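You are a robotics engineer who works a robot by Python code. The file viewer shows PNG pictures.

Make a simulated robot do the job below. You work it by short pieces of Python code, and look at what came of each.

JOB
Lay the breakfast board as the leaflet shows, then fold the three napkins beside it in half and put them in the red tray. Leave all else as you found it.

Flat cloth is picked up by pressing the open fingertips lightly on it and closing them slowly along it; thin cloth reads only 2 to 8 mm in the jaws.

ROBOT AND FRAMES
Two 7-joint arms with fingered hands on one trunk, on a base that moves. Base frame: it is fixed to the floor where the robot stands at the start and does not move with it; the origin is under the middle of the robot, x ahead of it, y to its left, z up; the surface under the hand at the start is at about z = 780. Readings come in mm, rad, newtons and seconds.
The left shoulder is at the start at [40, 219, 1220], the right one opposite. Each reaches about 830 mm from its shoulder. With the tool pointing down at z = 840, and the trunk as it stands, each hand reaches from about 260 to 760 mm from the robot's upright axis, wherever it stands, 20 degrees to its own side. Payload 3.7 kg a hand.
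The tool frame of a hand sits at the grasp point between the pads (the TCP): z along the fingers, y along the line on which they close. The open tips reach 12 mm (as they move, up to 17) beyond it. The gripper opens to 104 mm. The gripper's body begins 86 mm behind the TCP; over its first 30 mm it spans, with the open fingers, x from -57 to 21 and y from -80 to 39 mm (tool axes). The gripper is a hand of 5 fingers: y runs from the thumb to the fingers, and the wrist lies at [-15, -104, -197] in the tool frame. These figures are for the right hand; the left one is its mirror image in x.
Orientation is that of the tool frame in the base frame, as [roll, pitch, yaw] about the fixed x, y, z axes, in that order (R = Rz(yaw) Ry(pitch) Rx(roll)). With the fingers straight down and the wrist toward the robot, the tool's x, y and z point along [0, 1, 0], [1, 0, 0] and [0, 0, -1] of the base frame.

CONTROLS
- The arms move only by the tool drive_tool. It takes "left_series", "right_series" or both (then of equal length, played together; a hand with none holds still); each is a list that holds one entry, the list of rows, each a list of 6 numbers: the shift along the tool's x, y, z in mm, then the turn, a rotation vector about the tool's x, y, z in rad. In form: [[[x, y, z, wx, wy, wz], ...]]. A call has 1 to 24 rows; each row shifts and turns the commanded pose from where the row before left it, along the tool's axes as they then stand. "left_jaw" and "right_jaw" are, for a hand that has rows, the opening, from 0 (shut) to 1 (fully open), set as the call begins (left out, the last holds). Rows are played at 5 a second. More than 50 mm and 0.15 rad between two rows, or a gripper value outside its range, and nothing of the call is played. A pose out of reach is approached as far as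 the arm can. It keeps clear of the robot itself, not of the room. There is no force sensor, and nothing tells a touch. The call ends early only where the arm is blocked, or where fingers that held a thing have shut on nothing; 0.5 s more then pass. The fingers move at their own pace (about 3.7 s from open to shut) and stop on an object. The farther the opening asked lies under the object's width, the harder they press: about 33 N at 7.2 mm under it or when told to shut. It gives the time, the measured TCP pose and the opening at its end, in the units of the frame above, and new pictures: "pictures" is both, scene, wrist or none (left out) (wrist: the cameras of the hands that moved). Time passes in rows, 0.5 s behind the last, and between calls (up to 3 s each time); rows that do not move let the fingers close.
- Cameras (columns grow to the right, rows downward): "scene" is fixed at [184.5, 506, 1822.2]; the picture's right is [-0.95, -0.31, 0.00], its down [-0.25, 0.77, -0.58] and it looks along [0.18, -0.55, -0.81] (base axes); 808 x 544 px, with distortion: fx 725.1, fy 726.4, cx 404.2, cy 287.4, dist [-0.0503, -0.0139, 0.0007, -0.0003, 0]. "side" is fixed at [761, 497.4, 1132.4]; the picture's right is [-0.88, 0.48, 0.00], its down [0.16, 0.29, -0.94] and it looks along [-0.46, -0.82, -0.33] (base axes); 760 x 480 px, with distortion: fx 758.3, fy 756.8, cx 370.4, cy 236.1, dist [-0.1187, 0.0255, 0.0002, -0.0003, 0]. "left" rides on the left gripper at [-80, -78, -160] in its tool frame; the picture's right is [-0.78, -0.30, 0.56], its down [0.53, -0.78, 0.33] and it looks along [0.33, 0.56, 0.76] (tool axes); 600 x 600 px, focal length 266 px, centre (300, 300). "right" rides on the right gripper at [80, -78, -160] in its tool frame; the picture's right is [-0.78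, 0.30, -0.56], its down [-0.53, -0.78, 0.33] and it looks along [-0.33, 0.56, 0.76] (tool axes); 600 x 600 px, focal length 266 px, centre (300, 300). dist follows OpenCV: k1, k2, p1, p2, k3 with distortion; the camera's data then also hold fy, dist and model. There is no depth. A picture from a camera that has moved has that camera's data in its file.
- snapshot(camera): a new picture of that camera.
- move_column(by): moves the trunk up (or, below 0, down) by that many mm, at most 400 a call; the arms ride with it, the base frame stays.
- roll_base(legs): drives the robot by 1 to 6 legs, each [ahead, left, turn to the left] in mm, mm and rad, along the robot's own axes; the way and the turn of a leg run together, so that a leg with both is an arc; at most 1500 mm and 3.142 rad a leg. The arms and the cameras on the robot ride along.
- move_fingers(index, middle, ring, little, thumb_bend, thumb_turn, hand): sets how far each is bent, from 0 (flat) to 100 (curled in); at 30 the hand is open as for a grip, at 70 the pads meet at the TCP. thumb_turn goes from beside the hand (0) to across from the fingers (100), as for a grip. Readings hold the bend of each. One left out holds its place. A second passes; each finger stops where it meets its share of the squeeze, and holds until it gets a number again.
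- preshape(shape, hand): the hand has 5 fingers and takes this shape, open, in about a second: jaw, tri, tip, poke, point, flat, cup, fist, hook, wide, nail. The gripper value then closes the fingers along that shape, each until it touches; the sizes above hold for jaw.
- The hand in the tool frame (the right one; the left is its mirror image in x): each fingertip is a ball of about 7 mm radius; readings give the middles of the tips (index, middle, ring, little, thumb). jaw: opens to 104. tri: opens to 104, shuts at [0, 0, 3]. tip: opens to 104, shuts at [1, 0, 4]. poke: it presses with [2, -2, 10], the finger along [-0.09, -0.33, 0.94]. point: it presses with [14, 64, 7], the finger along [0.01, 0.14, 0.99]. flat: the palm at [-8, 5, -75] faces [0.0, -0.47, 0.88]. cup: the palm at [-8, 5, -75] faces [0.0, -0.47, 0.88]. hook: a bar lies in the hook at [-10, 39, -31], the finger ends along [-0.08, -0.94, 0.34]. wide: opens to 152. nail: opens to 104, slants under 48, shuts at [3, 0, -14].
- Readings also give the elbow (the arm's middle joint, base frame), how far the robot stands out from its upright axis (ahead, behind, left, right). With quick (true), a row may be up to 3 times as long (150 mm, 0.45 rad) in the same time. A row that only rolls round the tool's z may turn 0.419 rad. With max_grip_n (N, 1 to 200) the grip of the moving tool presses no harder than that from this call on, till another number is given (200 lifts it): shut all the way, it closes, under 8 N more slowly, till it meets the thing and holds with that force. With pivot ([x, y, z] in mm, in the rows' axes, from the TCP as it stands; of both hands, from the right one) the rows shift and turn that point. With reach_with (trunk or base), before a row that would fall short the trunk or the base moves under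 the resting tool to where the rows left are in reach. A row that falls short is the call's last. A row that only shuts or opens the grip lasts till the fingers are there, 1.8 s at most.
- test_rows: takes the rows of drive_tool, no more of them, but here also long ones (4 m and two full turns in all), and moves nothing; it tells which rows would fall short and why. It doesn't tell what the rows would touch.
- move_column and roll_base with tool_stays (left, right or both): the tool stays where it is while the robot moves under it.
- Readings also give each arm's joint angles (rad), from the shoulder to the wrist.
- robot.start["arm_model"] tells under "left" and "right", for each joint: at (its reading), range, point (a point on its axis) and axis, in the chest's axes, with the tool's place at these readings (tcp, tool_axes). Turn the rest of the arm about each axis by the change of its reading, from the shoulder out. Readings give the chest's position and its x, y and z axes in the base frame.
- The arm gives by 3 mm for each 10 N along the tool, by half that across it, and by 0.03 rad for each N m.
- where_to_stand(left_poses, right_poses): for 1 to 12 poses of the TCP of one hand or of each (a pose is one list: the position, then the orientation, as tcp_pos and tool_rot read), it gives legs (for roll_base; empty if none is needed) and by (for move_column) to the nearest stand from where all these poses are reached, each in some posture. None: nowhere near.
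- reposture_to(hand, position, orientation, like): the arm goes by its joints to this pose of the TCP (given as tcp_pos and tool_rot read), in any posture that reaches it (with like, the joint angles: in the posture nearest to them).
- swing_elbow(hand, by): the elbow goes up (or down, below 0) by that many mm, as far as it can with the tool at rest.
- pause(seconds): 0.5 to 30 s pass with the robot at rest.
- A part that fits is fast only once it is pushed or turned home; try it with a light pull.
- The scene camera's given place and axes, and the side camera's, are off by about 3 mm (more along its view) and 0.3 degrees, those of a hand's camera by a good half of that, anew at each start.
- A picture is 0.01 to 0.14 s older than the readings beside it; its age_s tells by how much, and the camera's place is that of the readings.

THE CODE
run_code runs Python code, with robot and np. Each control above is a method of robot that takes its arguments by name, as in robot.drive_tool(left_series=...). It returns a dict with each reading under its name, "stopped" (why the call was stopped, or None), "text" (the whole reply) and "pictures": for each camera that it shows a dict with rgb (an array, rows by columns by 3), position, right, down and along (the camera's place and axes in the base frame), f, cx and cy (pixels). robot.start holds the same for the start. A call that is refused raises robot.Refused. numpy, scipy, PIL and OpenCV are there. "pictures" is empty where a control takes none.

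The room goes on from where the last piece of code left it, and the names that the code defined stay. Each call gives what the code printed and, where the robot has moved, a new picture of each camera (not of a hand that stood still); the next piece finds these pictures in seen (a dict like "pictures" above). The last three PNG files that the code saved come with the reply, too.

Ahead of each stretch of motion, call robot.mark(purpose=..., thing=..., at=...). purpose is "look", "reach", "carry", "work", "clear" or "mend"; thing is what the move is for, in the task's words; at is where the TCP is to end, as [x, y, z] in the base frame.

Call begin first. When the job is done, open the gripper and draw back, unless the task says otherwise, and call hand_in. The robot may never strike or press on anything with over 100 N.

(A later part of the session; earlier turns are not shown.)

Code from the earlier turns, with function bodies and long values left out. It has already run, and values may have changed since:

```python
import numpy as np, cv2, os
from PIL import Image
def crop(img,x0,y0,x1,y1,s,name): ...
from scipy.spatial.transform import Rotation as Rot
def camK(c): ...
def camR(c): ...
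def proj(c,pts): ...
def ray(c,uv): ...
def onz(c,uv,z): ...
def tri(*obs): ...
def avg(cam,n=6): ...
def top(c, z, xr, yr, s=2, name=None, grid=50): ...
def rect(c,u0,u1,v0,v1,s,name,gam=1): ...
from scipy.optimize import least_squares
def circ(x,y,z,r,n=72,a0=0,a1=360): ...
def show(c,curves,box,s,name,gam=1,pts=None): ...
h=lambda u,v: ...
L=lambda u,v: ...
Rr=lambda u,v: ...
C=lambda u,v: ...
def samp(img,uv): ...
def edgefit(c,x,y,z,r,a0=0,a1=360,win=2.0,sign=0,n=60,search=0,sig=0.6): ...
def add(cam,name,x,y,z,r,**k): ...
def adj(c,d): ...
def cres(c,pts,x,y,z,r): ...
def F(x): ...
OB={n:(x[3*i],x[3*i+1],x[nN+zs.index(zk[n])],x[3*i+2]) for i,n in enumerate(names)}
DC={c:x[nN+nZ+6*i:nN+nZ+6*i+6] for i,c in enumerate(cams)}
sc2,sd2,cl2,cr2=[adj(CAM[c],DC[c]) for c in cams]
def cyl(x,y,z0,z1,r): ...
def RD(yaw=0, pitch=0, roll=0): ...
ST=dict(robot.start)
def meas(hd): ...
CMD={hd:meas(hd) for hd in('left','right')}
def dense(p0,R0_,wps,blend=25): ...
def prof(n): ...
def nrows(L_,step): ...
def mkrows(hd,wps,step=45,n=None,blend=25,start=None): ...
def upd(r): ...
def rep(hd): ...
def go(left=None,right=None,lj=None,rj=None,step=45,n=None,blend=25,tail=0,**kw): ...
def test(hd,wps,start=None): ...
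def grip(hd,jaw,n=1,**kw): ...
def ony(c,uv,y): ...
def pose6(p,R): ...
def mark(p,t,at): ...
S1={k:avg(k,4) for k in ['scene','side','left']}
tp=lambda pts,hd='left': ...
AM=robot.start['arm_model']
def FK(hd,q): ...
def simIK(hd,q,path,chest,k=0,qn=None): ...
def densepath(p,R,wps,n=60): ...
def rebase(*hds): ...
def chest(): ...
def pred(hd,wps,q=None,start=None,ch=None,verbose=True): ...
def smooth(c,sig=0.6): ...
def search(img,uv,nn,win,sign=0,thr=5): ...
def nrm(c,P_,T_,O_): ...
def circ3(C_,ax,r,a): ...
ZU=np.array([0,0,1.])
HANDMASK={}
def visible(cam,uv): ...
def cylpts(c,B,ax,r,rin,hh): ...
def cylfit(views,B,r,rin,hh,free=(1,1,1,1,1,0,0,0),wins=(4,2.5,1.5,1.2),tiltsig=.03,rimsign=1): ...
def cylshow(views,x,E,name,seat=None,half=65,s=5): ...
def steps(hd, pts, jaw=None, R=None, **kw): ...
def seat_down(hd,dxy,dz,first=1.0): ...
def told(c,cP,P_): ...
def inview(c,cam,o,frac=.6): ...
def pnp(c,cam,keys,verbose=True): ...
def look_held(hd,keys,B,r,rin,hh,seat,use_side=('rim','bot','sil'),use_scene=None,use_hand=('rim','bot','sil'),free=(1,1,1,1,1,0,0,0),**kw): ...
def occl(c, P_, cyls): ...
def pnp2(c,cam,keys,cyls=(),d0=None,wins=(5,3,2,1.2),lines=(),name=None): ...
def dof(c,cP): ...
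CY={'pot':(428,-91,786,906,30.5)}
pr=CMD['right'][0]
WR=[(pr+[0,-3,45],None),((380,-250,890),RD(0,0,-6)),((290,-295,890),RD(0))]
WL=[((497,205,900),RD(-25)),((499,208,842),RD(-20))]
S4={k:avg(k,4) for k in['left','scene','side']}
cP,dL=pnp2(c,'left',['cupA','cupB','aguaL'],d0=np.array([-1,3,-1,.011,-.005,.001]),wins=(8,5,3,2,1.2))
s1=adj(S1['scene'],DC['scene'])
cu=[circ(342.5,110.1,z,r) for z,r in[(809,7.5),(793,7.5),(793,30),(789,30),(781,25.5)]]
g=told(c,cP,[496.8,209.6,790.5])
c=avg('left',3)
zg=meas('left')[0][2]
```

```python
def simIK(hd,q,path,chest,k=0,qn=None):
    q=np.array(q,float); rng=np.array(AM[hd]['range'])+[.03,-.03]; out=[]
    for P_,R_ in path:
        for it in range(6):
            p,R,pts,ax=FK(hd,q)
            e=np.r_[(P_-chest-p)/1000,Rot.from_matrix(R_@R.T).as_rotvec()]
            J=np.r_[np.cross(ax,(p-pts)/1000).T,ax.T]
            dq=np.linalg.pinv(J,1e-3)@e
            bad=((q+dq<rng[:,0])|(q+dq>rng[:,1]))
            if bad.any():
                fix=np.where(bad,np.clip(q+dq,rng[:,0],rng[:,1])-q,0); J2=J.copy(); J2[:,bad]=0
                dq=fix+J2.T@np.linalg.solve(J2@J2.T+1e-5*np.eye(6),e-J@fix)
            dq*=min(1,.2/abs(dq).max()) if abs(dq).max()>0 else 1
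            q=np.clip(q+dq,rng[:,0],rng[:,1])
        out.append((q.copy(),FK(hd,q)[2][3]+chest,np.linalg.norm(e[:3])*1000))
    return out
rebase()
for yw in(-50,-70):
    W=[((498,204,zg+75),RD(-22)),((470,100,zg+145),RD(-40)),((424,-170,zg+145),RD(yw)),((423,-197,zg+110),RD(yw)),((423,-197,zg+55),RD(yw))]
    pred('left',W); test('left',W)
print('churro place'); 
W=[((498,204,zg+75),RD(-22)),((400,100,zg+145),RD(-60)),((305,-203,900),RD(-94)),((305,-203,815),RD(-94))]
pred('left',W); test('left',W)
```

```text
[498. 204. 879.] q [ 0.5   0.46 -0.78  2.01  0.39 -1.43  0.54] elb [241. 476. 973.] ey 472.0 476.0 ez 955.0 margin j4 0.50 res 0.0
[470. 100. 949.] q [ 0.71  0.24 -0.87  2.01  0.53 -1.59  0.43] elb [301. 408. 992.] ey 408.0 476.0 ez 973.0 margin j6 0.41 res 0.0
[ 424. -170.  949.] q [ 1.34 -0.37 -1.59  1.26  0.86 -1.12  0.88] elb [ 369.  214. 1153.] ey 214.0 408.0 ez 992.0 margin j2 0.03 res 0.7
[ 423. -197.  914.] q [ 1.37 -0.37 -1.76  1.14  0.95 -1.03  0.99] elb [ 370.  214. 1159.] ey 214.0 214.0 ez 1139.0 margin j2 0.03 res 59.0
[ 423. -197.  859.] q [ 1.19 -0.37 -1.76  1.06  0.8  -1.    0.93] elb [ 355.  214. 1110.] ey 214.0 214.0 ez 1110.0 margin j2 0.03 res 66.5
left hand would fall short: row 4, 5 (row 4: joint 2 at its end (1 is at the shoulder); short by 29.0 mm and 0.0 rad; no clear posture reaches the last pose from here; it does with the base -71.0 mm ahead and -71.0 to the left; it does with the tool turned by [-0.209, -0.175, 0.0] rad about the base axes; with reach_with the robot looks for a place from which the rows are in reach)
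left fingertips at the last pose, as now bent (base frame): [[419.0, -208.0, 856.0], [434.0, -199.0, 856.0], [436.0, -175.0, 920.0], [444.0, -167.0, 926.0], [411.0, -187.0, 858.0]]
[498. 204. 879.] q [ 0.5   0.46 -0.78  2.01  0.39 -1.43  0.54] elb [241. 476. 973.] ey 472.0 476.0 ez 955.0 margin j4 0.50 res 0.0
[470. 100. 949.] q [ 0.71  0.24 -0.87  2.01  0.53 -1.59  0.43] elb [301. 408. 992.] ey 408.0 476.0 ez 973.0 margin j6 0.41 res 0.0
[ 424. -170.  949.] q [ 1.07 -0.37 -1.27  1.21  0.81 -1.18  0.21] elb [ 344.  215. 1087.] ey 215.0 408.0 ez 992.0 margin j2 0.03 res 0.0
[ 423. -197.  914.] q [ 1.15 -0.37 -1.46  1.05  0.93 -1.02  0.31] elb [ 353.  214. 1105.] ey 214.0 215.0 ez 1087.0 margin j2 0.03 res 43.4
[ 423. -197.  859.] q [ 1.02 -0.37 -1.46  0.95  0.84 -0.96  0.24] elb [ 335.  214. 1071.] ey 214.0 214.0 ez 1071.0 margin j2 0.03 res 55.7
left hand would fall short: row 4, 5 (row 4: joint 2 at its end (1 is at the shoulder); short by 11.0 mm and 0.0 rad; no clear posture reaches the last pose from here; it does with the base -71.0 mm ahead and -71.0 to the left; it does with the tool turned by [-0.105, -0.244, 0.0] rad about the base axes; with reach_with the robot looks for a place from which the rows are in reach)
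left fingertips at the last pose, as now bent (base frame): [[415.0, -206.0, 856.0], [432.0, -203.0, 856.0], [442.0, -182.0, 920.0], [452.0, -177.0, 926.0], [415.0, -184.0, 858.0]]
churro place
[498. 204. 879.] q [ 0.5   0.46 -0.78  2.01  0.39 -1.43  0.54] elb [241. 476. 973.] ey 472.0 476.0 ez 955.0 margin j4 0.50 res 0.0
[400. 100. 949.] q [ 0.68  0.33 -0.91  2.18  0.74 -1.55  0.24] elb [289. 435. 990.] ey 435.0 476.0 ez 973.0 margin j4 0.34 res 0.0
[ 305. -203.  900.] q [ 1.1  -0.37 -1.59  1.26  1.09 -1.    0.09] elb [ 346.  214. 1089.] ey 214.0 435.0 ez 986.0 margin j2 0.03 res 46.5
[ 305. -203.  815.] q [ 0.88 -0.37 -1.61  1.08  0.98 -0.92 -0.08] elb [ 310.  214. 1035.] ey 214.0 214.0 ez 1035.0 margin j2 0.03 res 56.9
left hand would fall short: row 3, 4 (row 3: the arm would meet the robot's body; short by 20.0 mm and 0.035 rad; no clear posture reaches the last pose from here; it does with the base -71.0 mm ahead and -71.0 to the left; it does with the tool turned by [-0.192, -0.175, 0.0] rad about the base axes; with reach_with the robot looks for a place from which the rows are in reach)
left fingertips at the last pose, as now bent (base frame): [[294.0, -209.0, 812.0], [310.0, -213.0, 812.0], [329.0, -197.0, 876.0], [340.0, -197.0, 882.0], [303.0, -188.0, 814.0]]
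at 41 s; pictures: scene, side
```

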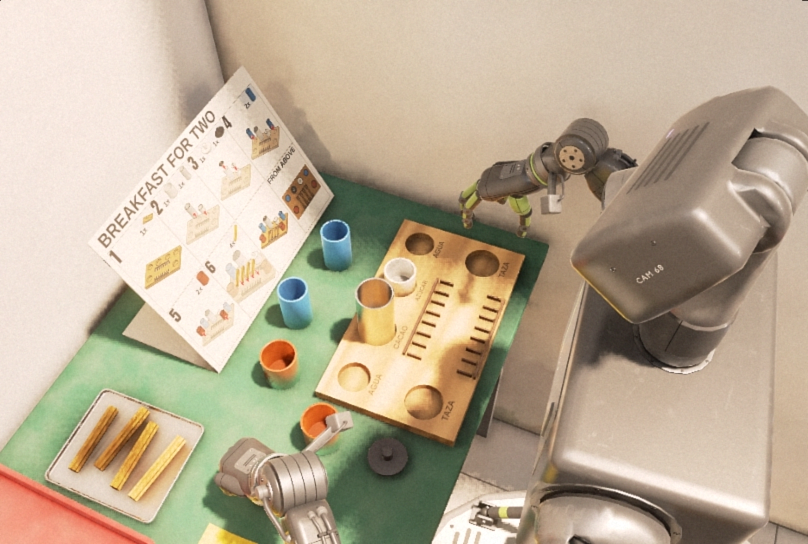

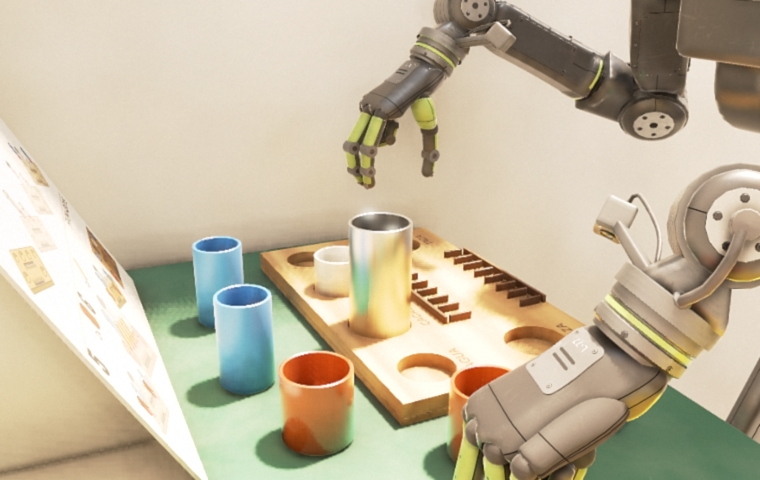

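```python
def chestT():
    return chest(),np.array(ST['chest axes'],float).T
def pred(hd,wps,q=None,start=None,ch=None,verbose=True):
    p,R=start or meas(hd); cp,cR=chestT() if ch is None else ch; q=ST[hd+'_joint angles'] if q is None else q
    cR=Rot.from_matrix(cR).as_matrix(); rng=np.array(AM[hd]['range'])
    for w in wps:
        Rw=R if len(w)<2 or w[1] is None else w[1]
        pa=[(cR.T@(a-cp),cR.T@b) for a,b in densepath(p,R,[(w[0],Rw)],20)]
        o=simIK(hd,q,pa,np.zeros(3)); q=o[-1][0]; p,R=np.array(w[0],float),Rw
        Q=np.array([a[0] for a in o]); E=np.array([a[1] for a in o])@cR.T+cp; mar=np.minimum(Q-rng[:,0],rng[:,1]-Q).min(0)
        if verbose: print(np.round(p),'q',q.round(2),'elb',E[-1].round(),'ey',E[:,1].min().round(),E[:,1].max().round(),'ez',E[:,2].min().round(),'margin j%d %.2f'%(mar.argmin()+1,mar.min()),'res %.1f'%max(a[2] for a in o))
    return q,(p,R)
th=-0.3; Rz=Rot.from_euler('z',th).as_matrix(); cp,cR=chestT(); ch2=(cp,Rz@cR)
p,R=meas('right'); q,_=pred('right',[(cp+Rz.T@(p-cp),Rz.T@R)],verbose=False)
pred('right',[(p+[1,0,0],R),((450,-270,910),RD(0)),((551,-213,895),RD(0)),((551,-213,850),RD(0)),((551,-213,890),RD(0)),((419,-281,890),RD(0)),((419,-281,856),RD(0)),((419,-281,920),RD(0)),((540,-150,920),RD(0)),((552,30,900),RD(10)),((552,30,828),RD(10)),((552,30,900),RD(10)),((350,-20,930),RD(10)),((300,-274,890),RD(0)),((300,-274,833),RD(0)),((300,-274,900),RD(0))],q=q,ch=ch2)
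print('LEFT')
q,(p,R)=pred('left',[((497,204,900),None)],verbose=False)
pred('left',[((424,-170,950),RD(-55)),((423,-197,915),RD(-55)),((423,-197,855),RD(-55)),((423,-197,945),RD(-55)),((380,0,930),RD(-55)),((343,104,850),RD(-55)),((343,104,803),RD(-55)),((350,90,860),RD(-55)),((420,-40,950),RD(-50)),((430,-97,925),RD(-50)),((570,-90,900),RD(-30)),((435,-2,880),RD(-30)),((446,102,830),RD(-30)),((316,5,835),RD(-50)),((400,100,920),RD(-40)),((790,210,850),RD(0)),((790,210,798),RD(0)),((600,200,920),RD(-30)),((305,-203,900),RD(-94)),((305,-203,812),RD(-94))],q=q,start=(cp+Rz@(p-cp),Rz@R),ch=ch2)
```

```text
[ 290. -294.  889.] q [-0.21  0.5   0.38  2.24  0.79 -1.48 -0.21] elb [ -62. -233.  948.] ey -233.0 -233.0 ez 948.0 margin j4 0.27 res 0.0
[ 450. -270.  910.] q [ 0.35  0.42 -0.04  1.88  0.57 -1.54 -0.09] elb [  98. -249.  954.] ey -252.0 -233.0 ez 944.0 margin j4 0.27 res 0.0
[ 551. -213.  895.] q [ 0.58  0.23 -0.24  1.55  0.38 -1.42 -0.04] elb [ 180. -210.  970.] ey -249.0 -210.0 ez 954.0 margin j6 0.47 res 0.0
[ 551. -213.  850.] q [ 0.52  0.22 -0.25  1.48  0.37 -1.29 -0.06] elb [ 167. -204.  960.] ey -210.0 -204.0 ez 960.0 margin j6 0.59 res 0.0
[ 551. -213.  890.] q [ 0.57  0.23 -0.24  1.55  0.38 -1.4  -0.04] elb [ 179. -209.  969.] ey -209.0 -204.0 ez 960.0 margin j6 0.60 res 0.0
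[ 419. -281.  890.] q [ 0.22  0.46  0.02  1.93  0.61 -1.48 -0.11] elb [  60. -252.  948.] ey -252.0 -209.0 ez 948.0 margin j6 0.52 res 0.0
[ 419. -281.  856.] q [ 0.17  0.44  0.01  1.88  0.59 -1.38 -0.15] elb [  49. -242.  941.] ey -252.0 -242.0 ez 941.0 margin j6 0.52 res 0.0
[ 419. -281.  920.] q [ 0.28  0.48  0.03  1.97  0.63 -1.57 -0.08] elb [  72. -261.  955.] ey -261.0 -242.0 ez 941.0 margin j6 0.44 res 0.0
[ 540. -150.  920.] q [ 0.57  0.17 -0.33  1.71  0.3  -1.54  0.11] elb [ 186. -190.  965.] ey -261.0 -190.0 ez 954.0 margin j6 0.43 res 0.0
[552.  30. 900.] q [ 0.57 -0.11 -0.6   1.59  0.13 -1.48  0.21] elb [ 210. -103.  964.] ey -190.0 -103.0 ez 960.0 margin j2 0.30 res 0.0
[552.  30. 828.] q [ 0.48 -0.08 -0.63  1.47  0.1  -1.27  0.2 ] elb [ 187. -104.  948.] ey -104.0 -103.0 ez 948.0 margin j2 0.30 res 0.0
[552.  30. 900.] q [ 0.57 -0.11 -0.6   1.59  0.13 -1.48  0.21] elb [ 210. -103.  964.] ey -104.0 -103.0 ez 948.0 margin j2 0.30 res 0.0
[350. -20. 930.] q [ 0.17  0.17 -0.59  2.44  0.14 -1.84  0.25] elb [  77. -154.  913.] ey -154.0 -103.0 ez 913.0 margin j4 0.07 res 0.0
[ 300. -274.  890.] q [-0.22  0.59  0.27  2.27  0.77 -1.42 -0.07] elb [ -67. -254.  962.] ey -254.0 -154.0 ez 913.0 margin j4 0.03 res 0.0
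[ 300. -274.  833.] q [-0.29  0.52  0.22  2.16  0.7  -1.26 -0.17] elb [ -81. -230.  953.] ey -254.0 -230.0 ez 953.0 margin j4 0.24 res 0.0
[ 300. -274.  900.] q [-0.21  0.6   0.28  2.29  0.79 -1.45 -0.06] elb [ -64. -259.  963.] ey -259.0 -230.0 ez 953.0 margin j4 0.22 res 0.0
LEFT
[ 424. -170.  950.] q [ 0.84 -0.18 -1.    1.54  0.35 -1.51  0.51] elb [ 357.  188. 1021.] ey 188.0 396.0 ez 975.0 margin j2 0.23 res 0.0
[ 423. -197.  915.] q [ 0.82 -0.23 -1.04  1.38  0.31 -1.39  0.51] elb [ 344.  174. 1019.] ey 174.0 188.0 ez 1019.0 margin j2 0.17 res 0.0
[ 423. -197.  855.] q [ 0.74 -0.21 -1.09  1.28  0.26 -1.23  0.51] elb [ 331.  183. 1001.] ey 174.0 183.0 ez 1001.0 margin j2 0.17 res 0.0
[ 423. -197.  945.] q [ 0.86 -0.25 -1.01  1.41  0.34 -1.46  0.51] elb [ 350.  167. 1030.] ey 167.0 183.0 ez 1001.0 margin j2 0.15 res 0.0
[380.   0. 930.] q [ 0.57  0.27 -0.96  2.22  0.38 -1.67  0.56] elb [342. 339. 966.] ey 167.0 339.0 ez 966.0 margin j2 0.15 res 0.0
[343. 104. 850.] q [ 0.24  0.67 -0.98  2.4   0.25 -1.34  0.56] elb [274. 481. 971.] ey 339.0 481.0 ez 957.0 margin j4 0.11 res 0.0
[343. 104. 803.] q [ 0.17  0.67 -1.01  2.28  0.17 -1.18  0.55] elb [258. 487. 967.] ey 481.0 487.0 ez 967.0 margin j4 0.11 res 0.0
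[350.  90. 860.] q [ 0.29  0.61 -0.97  2.38  0.28 -1.4   0.55] elb [284. 462. 965.] ey 462.0 487.0 ez 965.0 margin j4 0.13 res 0.0
[420. -40. 950.] q [ 0.68  0.14 -0.93  2.03  0.38 -1.69  0.57] elb [360. 293. 983.] ey 293.0 462.0 ez 958.0 margin j4 0.13 res 0.0
[430. -97. 925.] q [ 0.71  0.02 -0.99  1.79  0.31 -1.57  0.57] elb [355. 253. 988.] ey 253.0 293.0 ez 983.0 margin j6 0.31 res 0.0
[570. -90. 900.] q [ 0.83 -0.02 -0.87  1.35  0.23 -1.39  0.66] elb [ 377.  235. 1016.] ey 235.0 253.0 ez 988.0 margin j2 0.38 res 0.0
[435.  -2. 880.] q [ 0.51  0.21 -0.97  2.01  0.09 -1.66  0.82] elb [321. 327. 952.] ey 235.0 327.0 ez 952.0 margin j6 0.35 res 0.0
[446. 102. 830.] q [ 0.32  0.55 -0.88  2.14  0.15 -1.41  0.8 ] elb [291. 444. 960.] ey 327.0 444.0 ez 949.0 margin j6 0.35 res 0.0
[316.   5. 835.] q [ 0.32  0.3  -1.17  2.18  0.01 -1.5   0.7 ] elb [273. 369. 930.] ey 369.0 444.0 ez 930.0 margin j4 0.32 res 0.0
[400. 100. 920.] q [ 0.41  0.53 -0.83  2.42  0.34 -1.68  0.7 ] elb [315. 431. 969.] ey 369.0 431.0 ez 930.0 margin j4 0.09 res 0.0
[790. 210. 850.] q [ 0.92  0.35 -0.59  0.87  0.34 -1.05  0.55] elb [ 419.  348. 1050.] ey 348.0 447.0 ez 969.0 margin j4 0.09 res 0.0
[790. 210. 798.] q [ 0.91  0.3  -0.6   0.68  0.32 -0.88  0.55] elb [ 416.  331. 1044.] ey 331.0 348.0 ez 1044.0 margin j4 0.65 res 0.0
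[600. 200. 920.] q [ 0.54  0.75 -0.53  1.91  0.69 -1.34  0.42] elb [ 345.  484. 1024.] ey 331.0 484.0 ez 1012.0 margin j4 0.60 res 0.0
[ 305. -203.  900.] q [ 0.79 -0.21 -1.17  1.48  0.68 -1.28  0.02] elb [ 339.  180. 1010.] ey 180.0 484.0 ez 985.0 margin j2 0.19 res 0.0
[ 305. -203.  812.] q [ 0.68 -0.19 -1.25  1.32  0.63 -1.07 -0.07] elb [318. 192. 985.] ey 180.0 192.0 ez 985.0 margin j2 0.19 res 0.0
at 41 s; pictures: none, as the robot has not moved
```

```python
mark('carry','white lid',(423,-197,854))
rebase(); pg=CMD['left'][0].copy()
go(left=[(pg+[0,0,105],None)],step=40)
r=robot.roll_base(legs=[[0,0,-0.3]],tool_stays='right'); upd(r); print(r['stopped'],ST['robot x, y, heading'],meas('left')[0],meas('right')[0],ST['right_elbow'])
rebase()
W=[((455,-20,950),RD(-47)),((424,-190,950),RD(-55)),((423,-197,905),RD(-55)),((423,-197,870),RD(-55))]
pred('left',W); r=test('left',W)
```

```text
left t 42.2 pos [496.2 203.8 908.9] err [-0.4 -0.3 -0.3] [-0.    -0.    -0.002] w 8.2 q [0.555, 0.449, -0.763, 2.073, 0.41, -1.545, 0.586] stop None
None [49.0, 127.0, -0.299] [498.9  68.4 908.9] [ 289.9 -294.2  889.2] [-63.2, -234.0, 949.0]
[455. -20. 950.] q [ 0.7   0.21 -0.88  2.01  0.42 -1.66  0.57] elb [371. 313. 989.] ey 313.0 396.0 ez 980.0 margin j6 0.35 res 0.0
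[ 424. -190.  950.] q [ 0.87 -0.22 -1.02  1.45  0.36 -1.47  0.52] elb [ 357.  173. 1032.] ey 173.0 313.0 ez 989.0 margin j2 0.18 res 0.0
[ 423. -197.  905.] q [ 0.81 -0.22 -1.06  1.37  0.32 -1.36  0.53] elb [ 346.  177. 1017.] ey 173.0 177.0 ez 1017.0 margin j2 0.18 res 0.0
[ 423. -197.  870.] q [ 0.77 -0.21 -1.09  1.32  0.29 -1.27  0.53] elb [ 338.  182. 1007.] ey 177.0 182.0 ez 1007.0 margin j2 0.18 res 0.0
every row is in reach
left fingertips at the last pose, as now bent (base frame): [[420.0, -207.0, 866.0], [436.0, -200.0, 866.0], [441.0, -179.0, 935.0], [449.0, -171.0, 941.0], [414.0, -185.0, 868.0]]
at 45 s; pictures: scene, left, side
```

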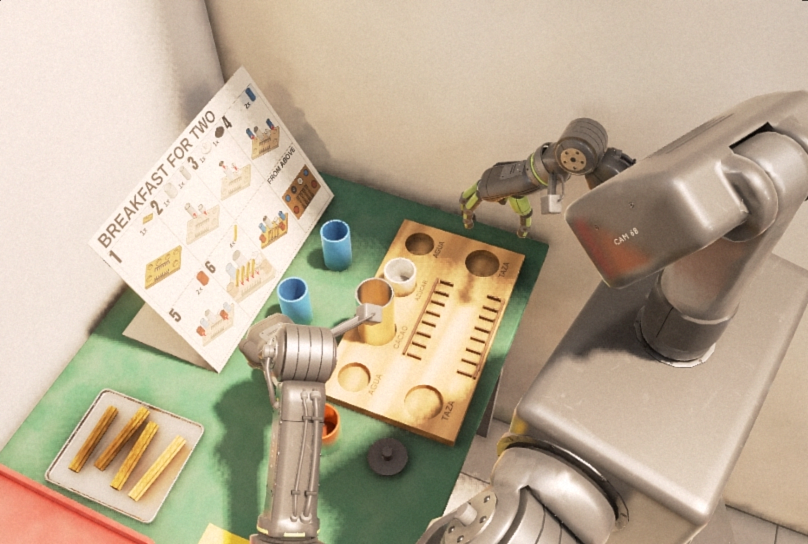

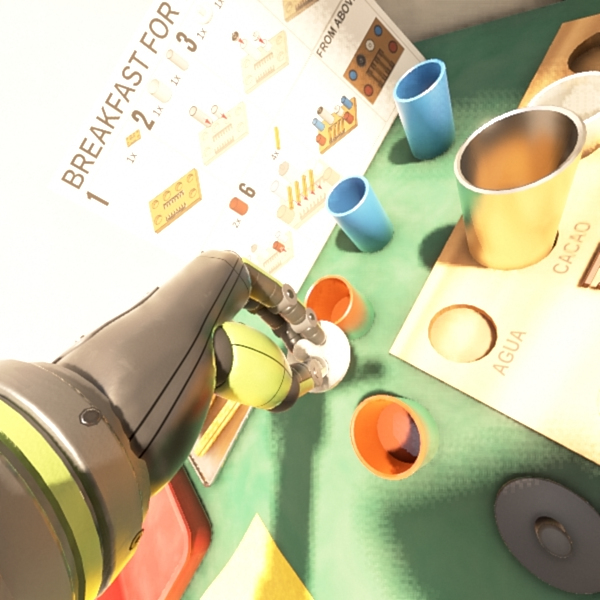

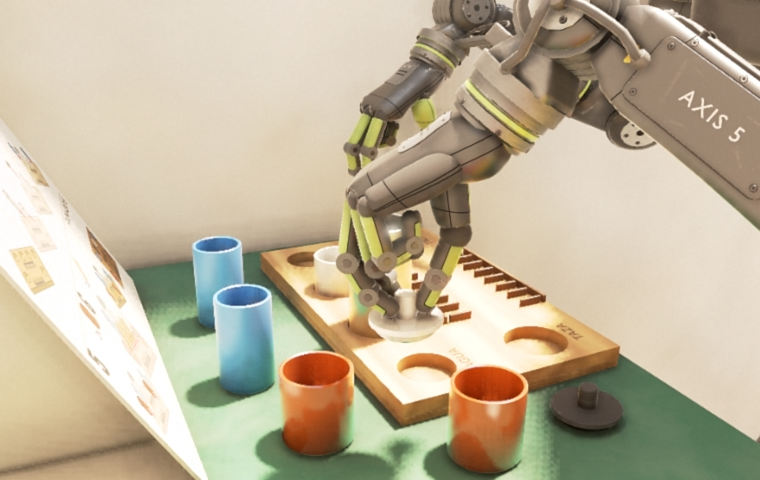

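```python
def circfit(views,C_,r,sign=0,wins=(4,2.5,1.5,1.2),free=(1,1,1,1,1,1),tiltsig=.03,arcs=None,name=None,half=45):
    x=np.r_[C_,0,0,r].astype(float); xi=x.copy(); sg=np.where(free,[30,30,10,tiltsig,tiltsig,1],[.01,.01,.01,1e-4,1e-4,.01])
    imgs=[smooth(v[0]) for v in views]; A=[np.radians(np.linspace(*(v[2] if len(v)>2 else(0,354)),60)) for v in views]
    for win in wins:
        E=[]
        for v,img,a in zip(views,imgs,A):
            uv,nn=nrm(v[0],*circ3(x[:3],np.r_[x[3:5],1],x[5],a)); e,ok=search(img,uv,nn,win,sign=sign); E.append((e,ok&visible(v[1],uv),nn))
        f=lambda x:np.concatenate([((proj(v[0],circ3(x[:3],np.r_[x[3:5],1],x[5],a)[0])-e)*nn).sum(1)[ok]/(.35*win) for v,a,(e,ok,nn) in zip(views,A,E)]+[(x-xi)/sg*3])
        so=least_squares(f,x,loss='cauchy',x_scale=[1,1,1,.01,.01,1]); x=so.x
    print('circle',x[:3].round(1),'tilt',x[3:5].round(3),'r',x[5].round(1),'med',(np.median(abs(so.fun[:-6]))*.35*win).round(2))
    if name:
        ims=[]
        for v,a in zip(views,A):
            c=v[0]; m=proj(c,x[:3])[0]; H,W=c['rgb'].shape[:2]; u0=int(np.clip(m[0]-half,0,W-2*half)); v0=int(np.clip(m[1]-half,0,H-2*half))
            ims.append(cv2.resize(show(c,[circ3(x[:3],np.r_[x[3:5],1],x[5],a)[0]],(u0,v0,u0+2*half,v0+2*half),520/(2*half),None,gam=1.5),(520,520)))
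        Image.fromarray(np.hstack(ims)).save(name)
    return x
s=adj(avg('side',4),DC['side']); n=adj(avg('scene',4),DC['scene']); c=avg('left',4); rr=avg('right',4)
rP,dR=pnp2(rr,'right',['aguaR','tazaR','aguaL','glassR','glassL'],d0=np.array([-1.5,-2.3,0,-.002,.006,-.007]),wins=(6,4,2,1.2))
xs=circfit([(n,'scene'),(rP,'right'),(s,'side',(-20,100))],(421.5,-191.5,837),23.1,sign=1,free=(1,1,1,0,0,1),name='a.png',half=35)
xp=circfit([(adj(S4['side'],DC['side']),'side'),(adj(S4['scene'],DC['scene']),'scene')],(428,-91,907),26.4,sign=1,free=(1,1,1,0,0,1))
OB['sugar']=(*xs[:3],xs[5]); OB['pot']=(*xp[:3],xp[5])
cP,dL=pnp2(c,'left',['cupB','aguaL','glassL','glassR','pot'],d0=dL,wins=(8,5,3,2,1.2))
p=meas('left')[0]; g0=cP['position']+((p-[0,0,14]-c['position'])@camR(c).T)@camR(cP); print(g0)
xl=circfit([(cP,'left'),(s,'side',(-40,150))],g0,27,name='b.png',wins=(5,3,2,1.2))
```

```text
pnp2 [-1.6 -2.7  1. ] [ 0.    0.65 -0.49] n 332 med 0.19
circle [ 421.1 -192.1  839.3] tilt [-0. -0.] r 23.5 med 0.21
circle [428.3 -89.2 907.4] tilt [-0. -0.] r 26.7 med 0.26
pnp2 [-0.4  3.3 -0.2] [ 0.67 -0.41  0.02] n 358 med 0.22
[499.72894202  73.75953795 895.75246681]
circle [499.7  74.1 894.2] tilt [-0.069 -0.002] r 27.4 med 0.34
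at 45 s; pictures: a.png, b.png
```

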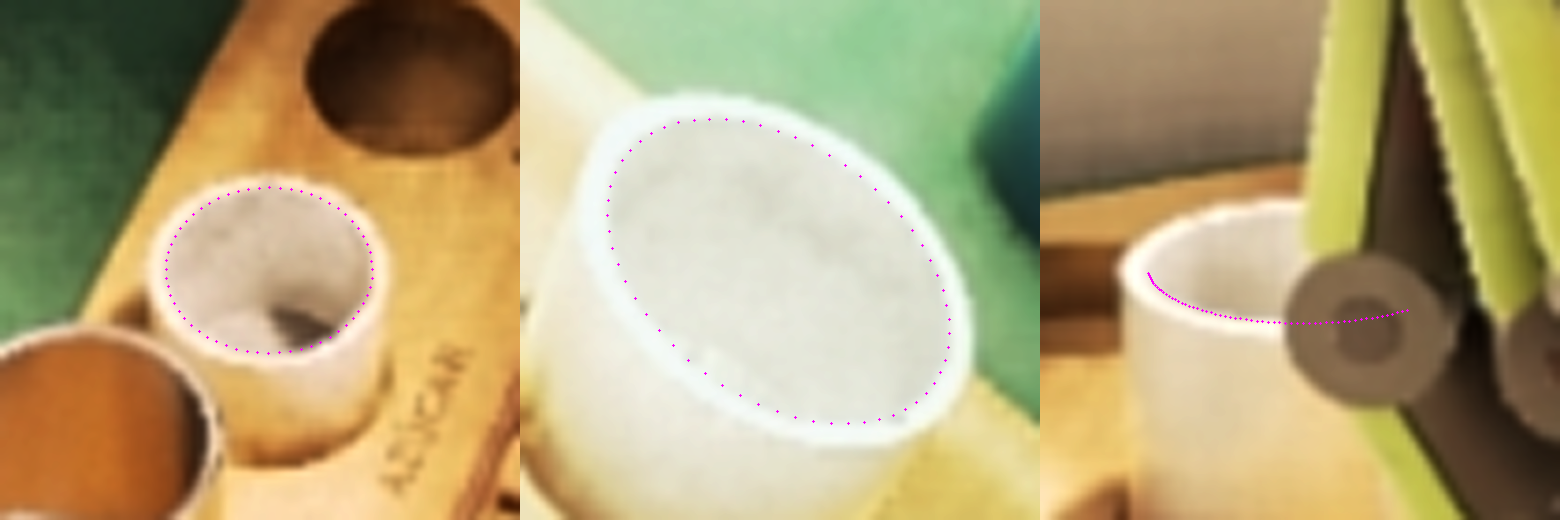

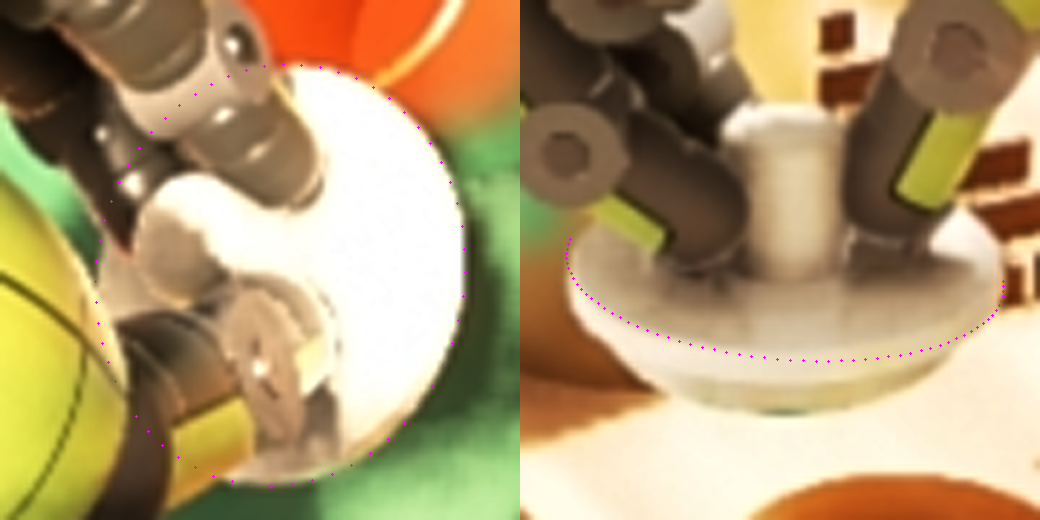

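```python
def tocam(cP,P_): return camR(cP)@(np.array(P_)-cP['position'])
def fromcam(cP,v): return cP['position']+camR(cP).T@v
def level(R,ntool):
    nw=R@ntool; ax=np.cross(nw,ZU); return Rot.from_rotvec(ax/np.linalg.norm(ax)*np.arccos(nw[2]/np.linalg.norm(nw))).as_matrix()@R
lidC=tocam(cP,xl[:3]); lidN=camR(cP)@np.r_[xl[3:5],1]
p,R=meas('left'); nt=R.T@(camR(c).T@lidN); nt=R.T@np.r_[xl[3:5],1]; Rl=level(RD(-55),nt)
off=Rl@(R.T@(told(c,cP,xl[:3])-p)); print(off)
tg=told(c,cP,[421.1,-192.1,856]); print(tg); tg=np.array([422.5,-198.5,857])-off; print(tg)
rebase()
go(left=[((455,-20,952),RD(-47)),((tg[0],tg[1]+5,952),Rl),((tg[0],tg[1],905),Rl),(tg,Rl)],step=38)
c=avg('left',4); s=adj(avg('side',4),DC['side']); rr=avg('right',4)
cP,dL=pnp2(c,'left',['aguaR','tazaR','glassR','azucar','cacao','pot'],cyls=[CY['pot'],(421,-192,786,860,28)],d0=dL,wins=(8,5,3,2,1.2),name='a.png')
g0=fromcam(cP,lidC); print(g0,camR(cP).T@lidN)
rP,dR=pnp2(rr,'right',['aguaR','tazaR','aguaL'],d0=dR)
xl2=circfit([(cP,'left'),(rP,'right',(130,290))],g0,27.4,name='b.png',wins=(3,2,1.2))
```

```text
[ -0.93788094   0.60122917 -15.53043988]
[ 419.91107223 -197.87620858  858.8196301 ]
[ 423.43788094 -199.10122917  872.53043988]
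left t 48.5 pos [ 423.  -199.2  873.2] err [-0.4 -0.1  0.7] [-0.004  0.     0.   ] w 8.3 q [1.087, -0.129, -1.449, 1.281, 0.675, -1.133, 0.806] stop None
pnp2 [ 1.1  3.3 -1.4] [ 0.35 -0.49 -0.03] n 249 med 0.25
[ 424.72509493 -194.49400115  857.15313564] [0.0015629  0.00751812 1.00236756]
pnp2 [-1.9 -2.6  1. ] [-0.01  0.63 -0.54] n 186 med 0.2
circle [ 425.5 -194.8  855.6] tilt [-0.001 -0.038] r 27.5 med 0.23
at 49 s; pictures: scene, left, side, a.png, b.png
```

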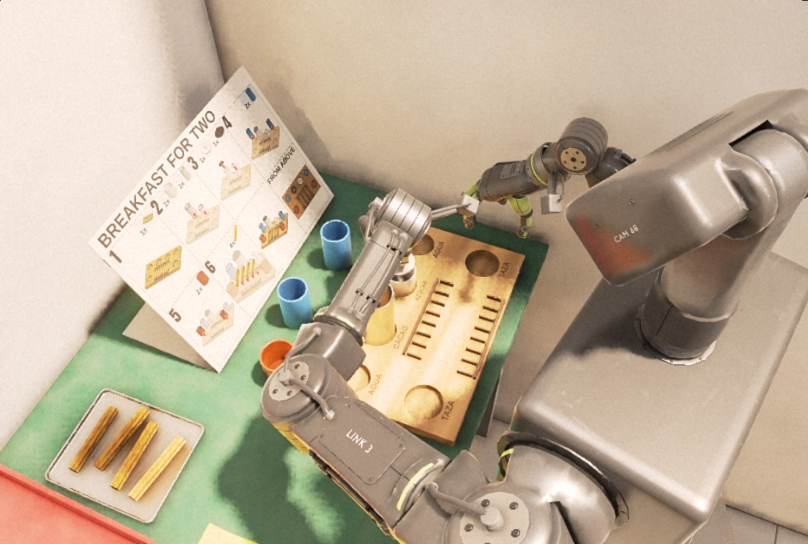

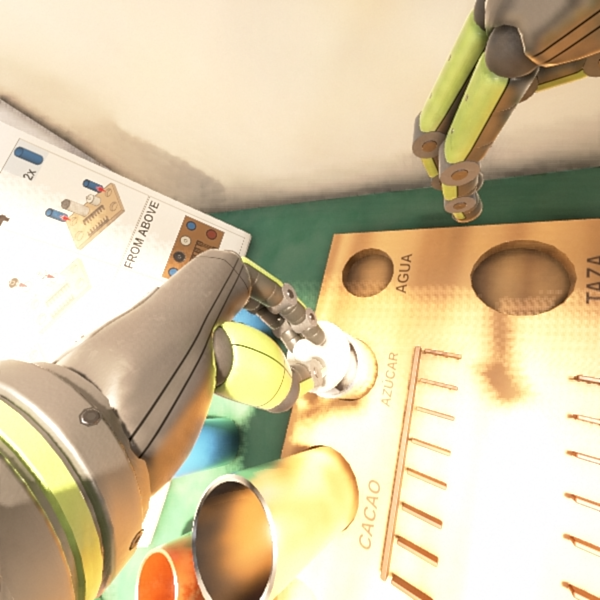

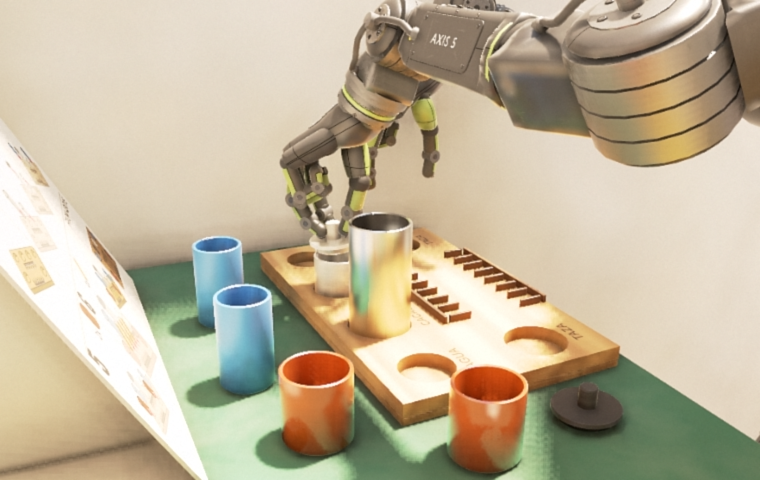

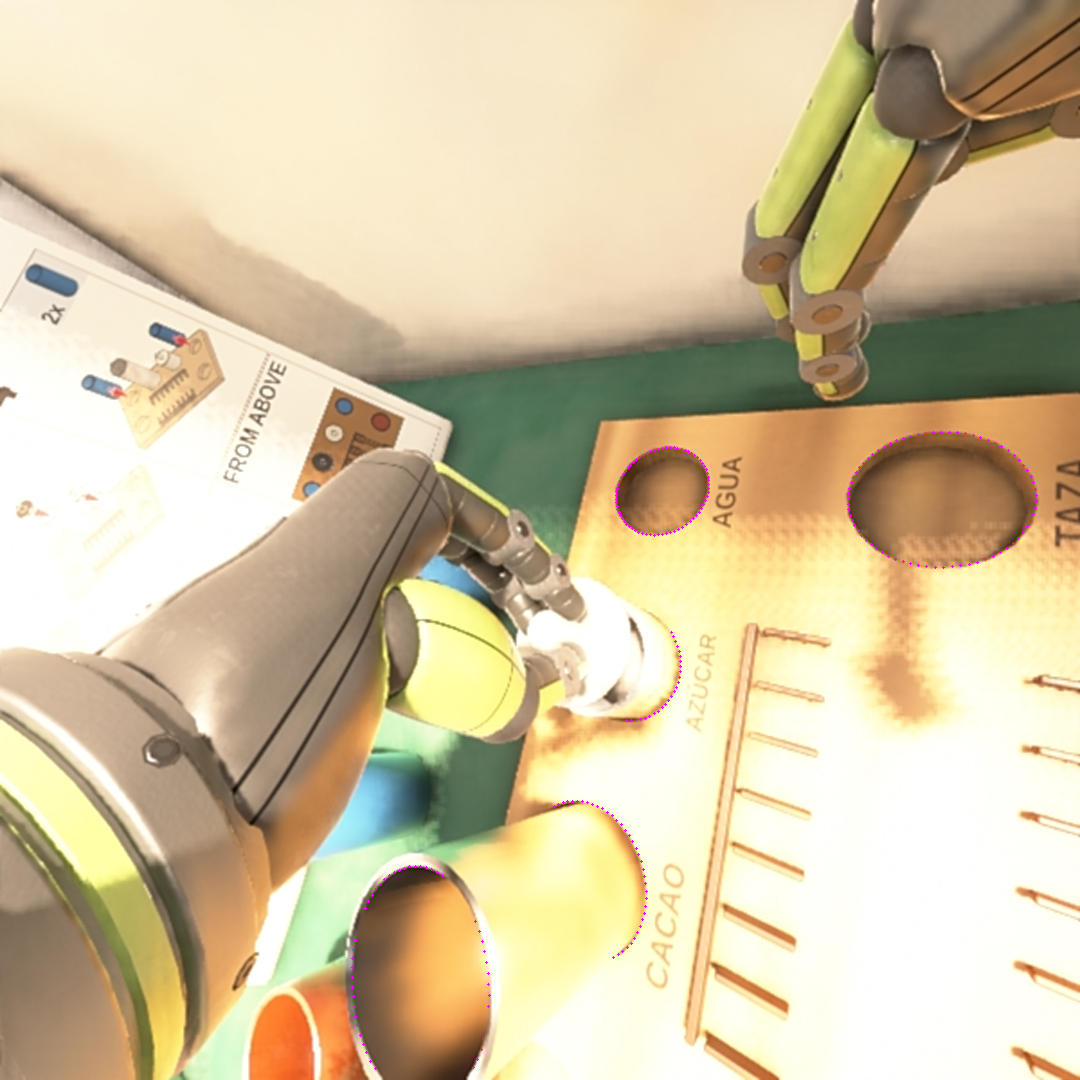

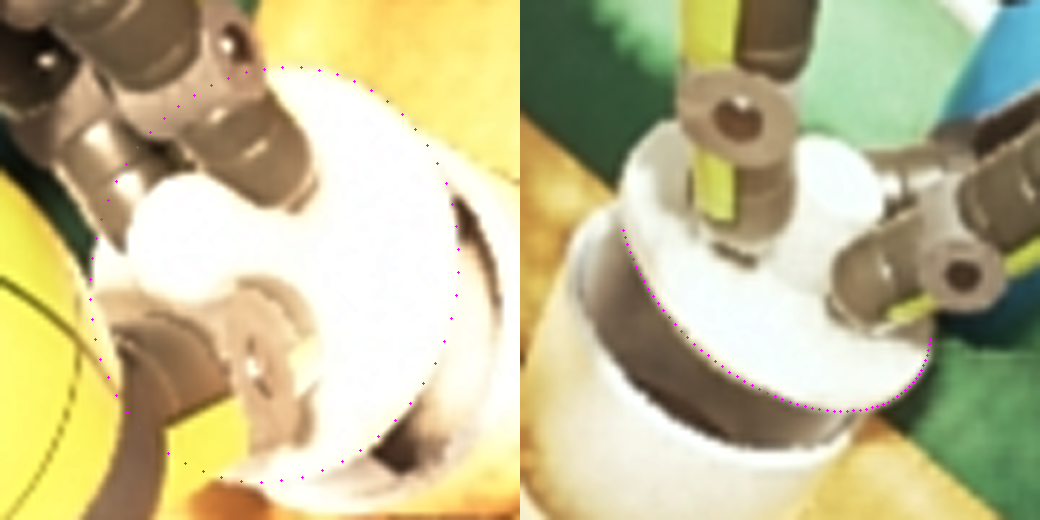

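```python
seat_down('left',(-4.0,2.6),15.0)
s=adj(avg('side',4),DC['side']); rr=avg('right',4); c=avg('left',3)
rP,dR=pnp2(rr,'right',['aguaR','tazaR','aguaL'],d0=dR)
cP,dL=pnp2(c,'left',['aguaR','tazaR','azucar','cacao','pot'],cyls=[CY['pot'],(421,-192,786,860,28)],d0=dL); print(fromcam(cP,lidC))
m=proj(rP,[421,-192,835])[0].astype(int); crop(rr['rgb'],m[0]-50,m[1]-50,m[0]+50,m[1]+50,7,'a.png')
crop(s['rgb'],290,215,370,305,8,'b.png')
```

```text
left t 49.9 pos [ 418.7 -196.9  858.7] err [-0.3 -0.3  0.5] [-0.002 -0.001  0.   ] w 8.3 q [1.108, -0.122, -1.524, 1.281, 0.693, -1.084, 0.862] stop None
pnp2 [-2.1 -2.7  0.6] [-0.01  0.55 -0.54] n 186 med 0.19
pnp2 [ 1.3  2.8 -1.4] [ 0.45 -0.38  0.04] n 241 med 0.25
[ 420.54929971 -192.10356618  842.68107382]
at 50 s; pictures: scene, left, side, a.png, b.png
```

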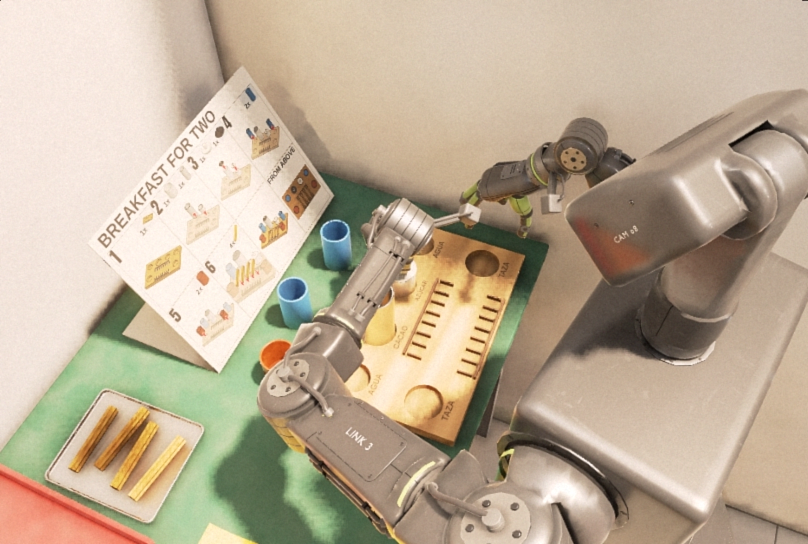

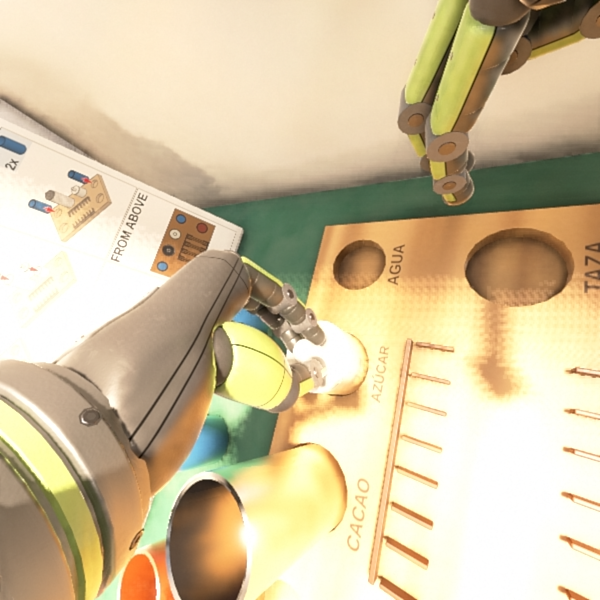

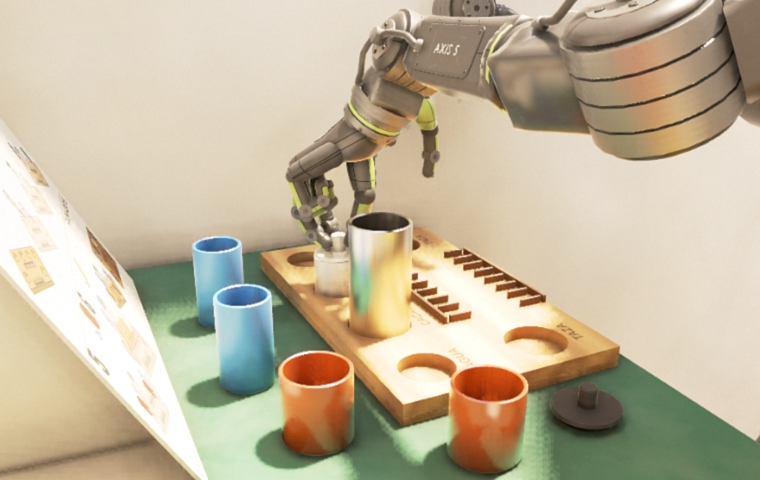

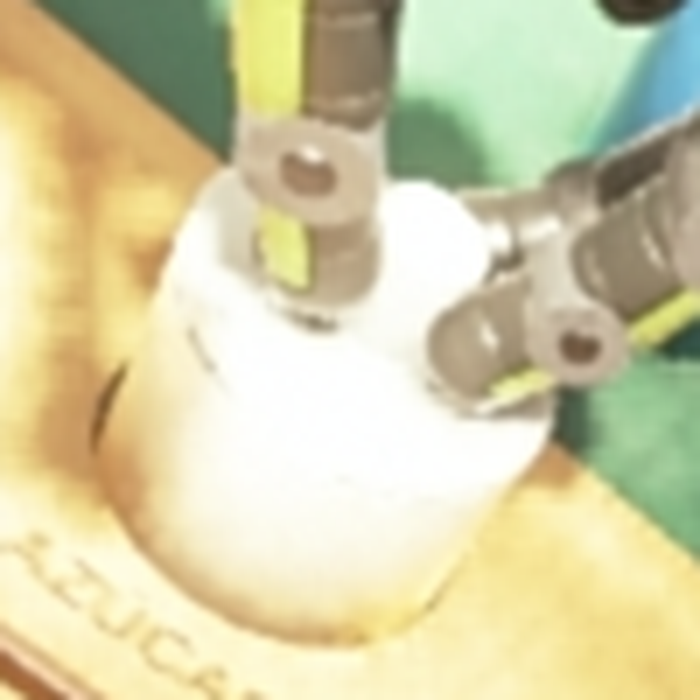

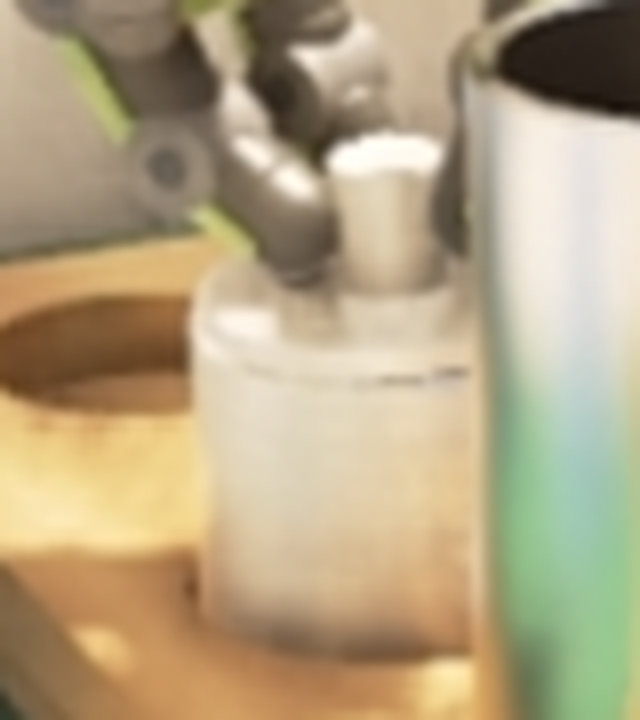

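```python
mark('clear','white lid',(420,-197,935))
grip('left',0.3)
rebase(); p=CMD['left'][0]
W=[((p[0],p[1],945),RD(-55)),((375,-40,945),RD(-55)),((342,104,880),RD(-55)),((342,104,838),RD(-55))]
pred('left',W)
mark('reach','dark lid',(342,104,803))
go(left=W,step=42)
c=avg('left',4)
cP,dL=pnp2(c,'left',['tazaL','aguaL','cupB','tazaR','pot'],cyls=[CY['pot']],d0=dL,wins=(8,5,3,2,1.2))
xd=circfit([(cP,'left')],(342,110.3,790),29.7,free=(1,1,0,0,0,1),name='a.png')
g=told(c,cP,[xd[0],xd[1],790.5]); print(g)
```

```text
left t 51.4 pos [ 419.1 -196.5  858. ] err [ 0.1  0.1 -0.2] [0. 0. 0.] w 32.9 q [1.107, -0.12, -1.524, 1.279, 0.693, -1.084, 0.86] stop None
[ 419. -196.  945.] q [ 1.24 -0.11 -1.45  1.43  0.73 -1.25  0.9 ] elb [ 420.  186. 1120.] ey 186.0 187.0 ez 1081.0 margin j2 0.28 res 0.0
[375. -40. 945.] q [ 1.17  0.32 -1.48  2.13  0.65 -1.43  1.1 ] elb [ 447.  319. 1102.] ey 186.0 319.0 ez 1102.0 margin j2 0.29 res 0.0
[342. 104. 880.] q [ 0.96  0.8  -1.66  2.48  0.33 -1.27  1.11] elb [ 399.  472. 1085.] ey 319.0 472.0 ez 1084.0 margin j4 0.04 res 0.0
[342. 104. 838.] q [ 0.88  0.79 -1.71  2.38  0.21 -1.18  1.12] elb [ 388.  475. 1068.] ey 472.0 475.0 ez 1068.0 margin j4 0.04 res 0.0
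left t 54.4 pos [342.  104.9 839. ] err [0.  0.9 1. ] [ 0.003 -0.002  0.002] w 32.9 q [0.92, 0.785, -1.747, 2.384, 0.204, -1.185, 1.15] stop None
pnp2 [-1.3  3.6 -0.4] [ 0.46 -0.53  0.08] n 215 med 0.2
circle [342.2 109.9 790. ] tilt [0. 0.] r 30.2 med 0.17
[341.5084031  104.44432594 790.02985023]
at 54 s; pictures: scene, left, side, a.png
```

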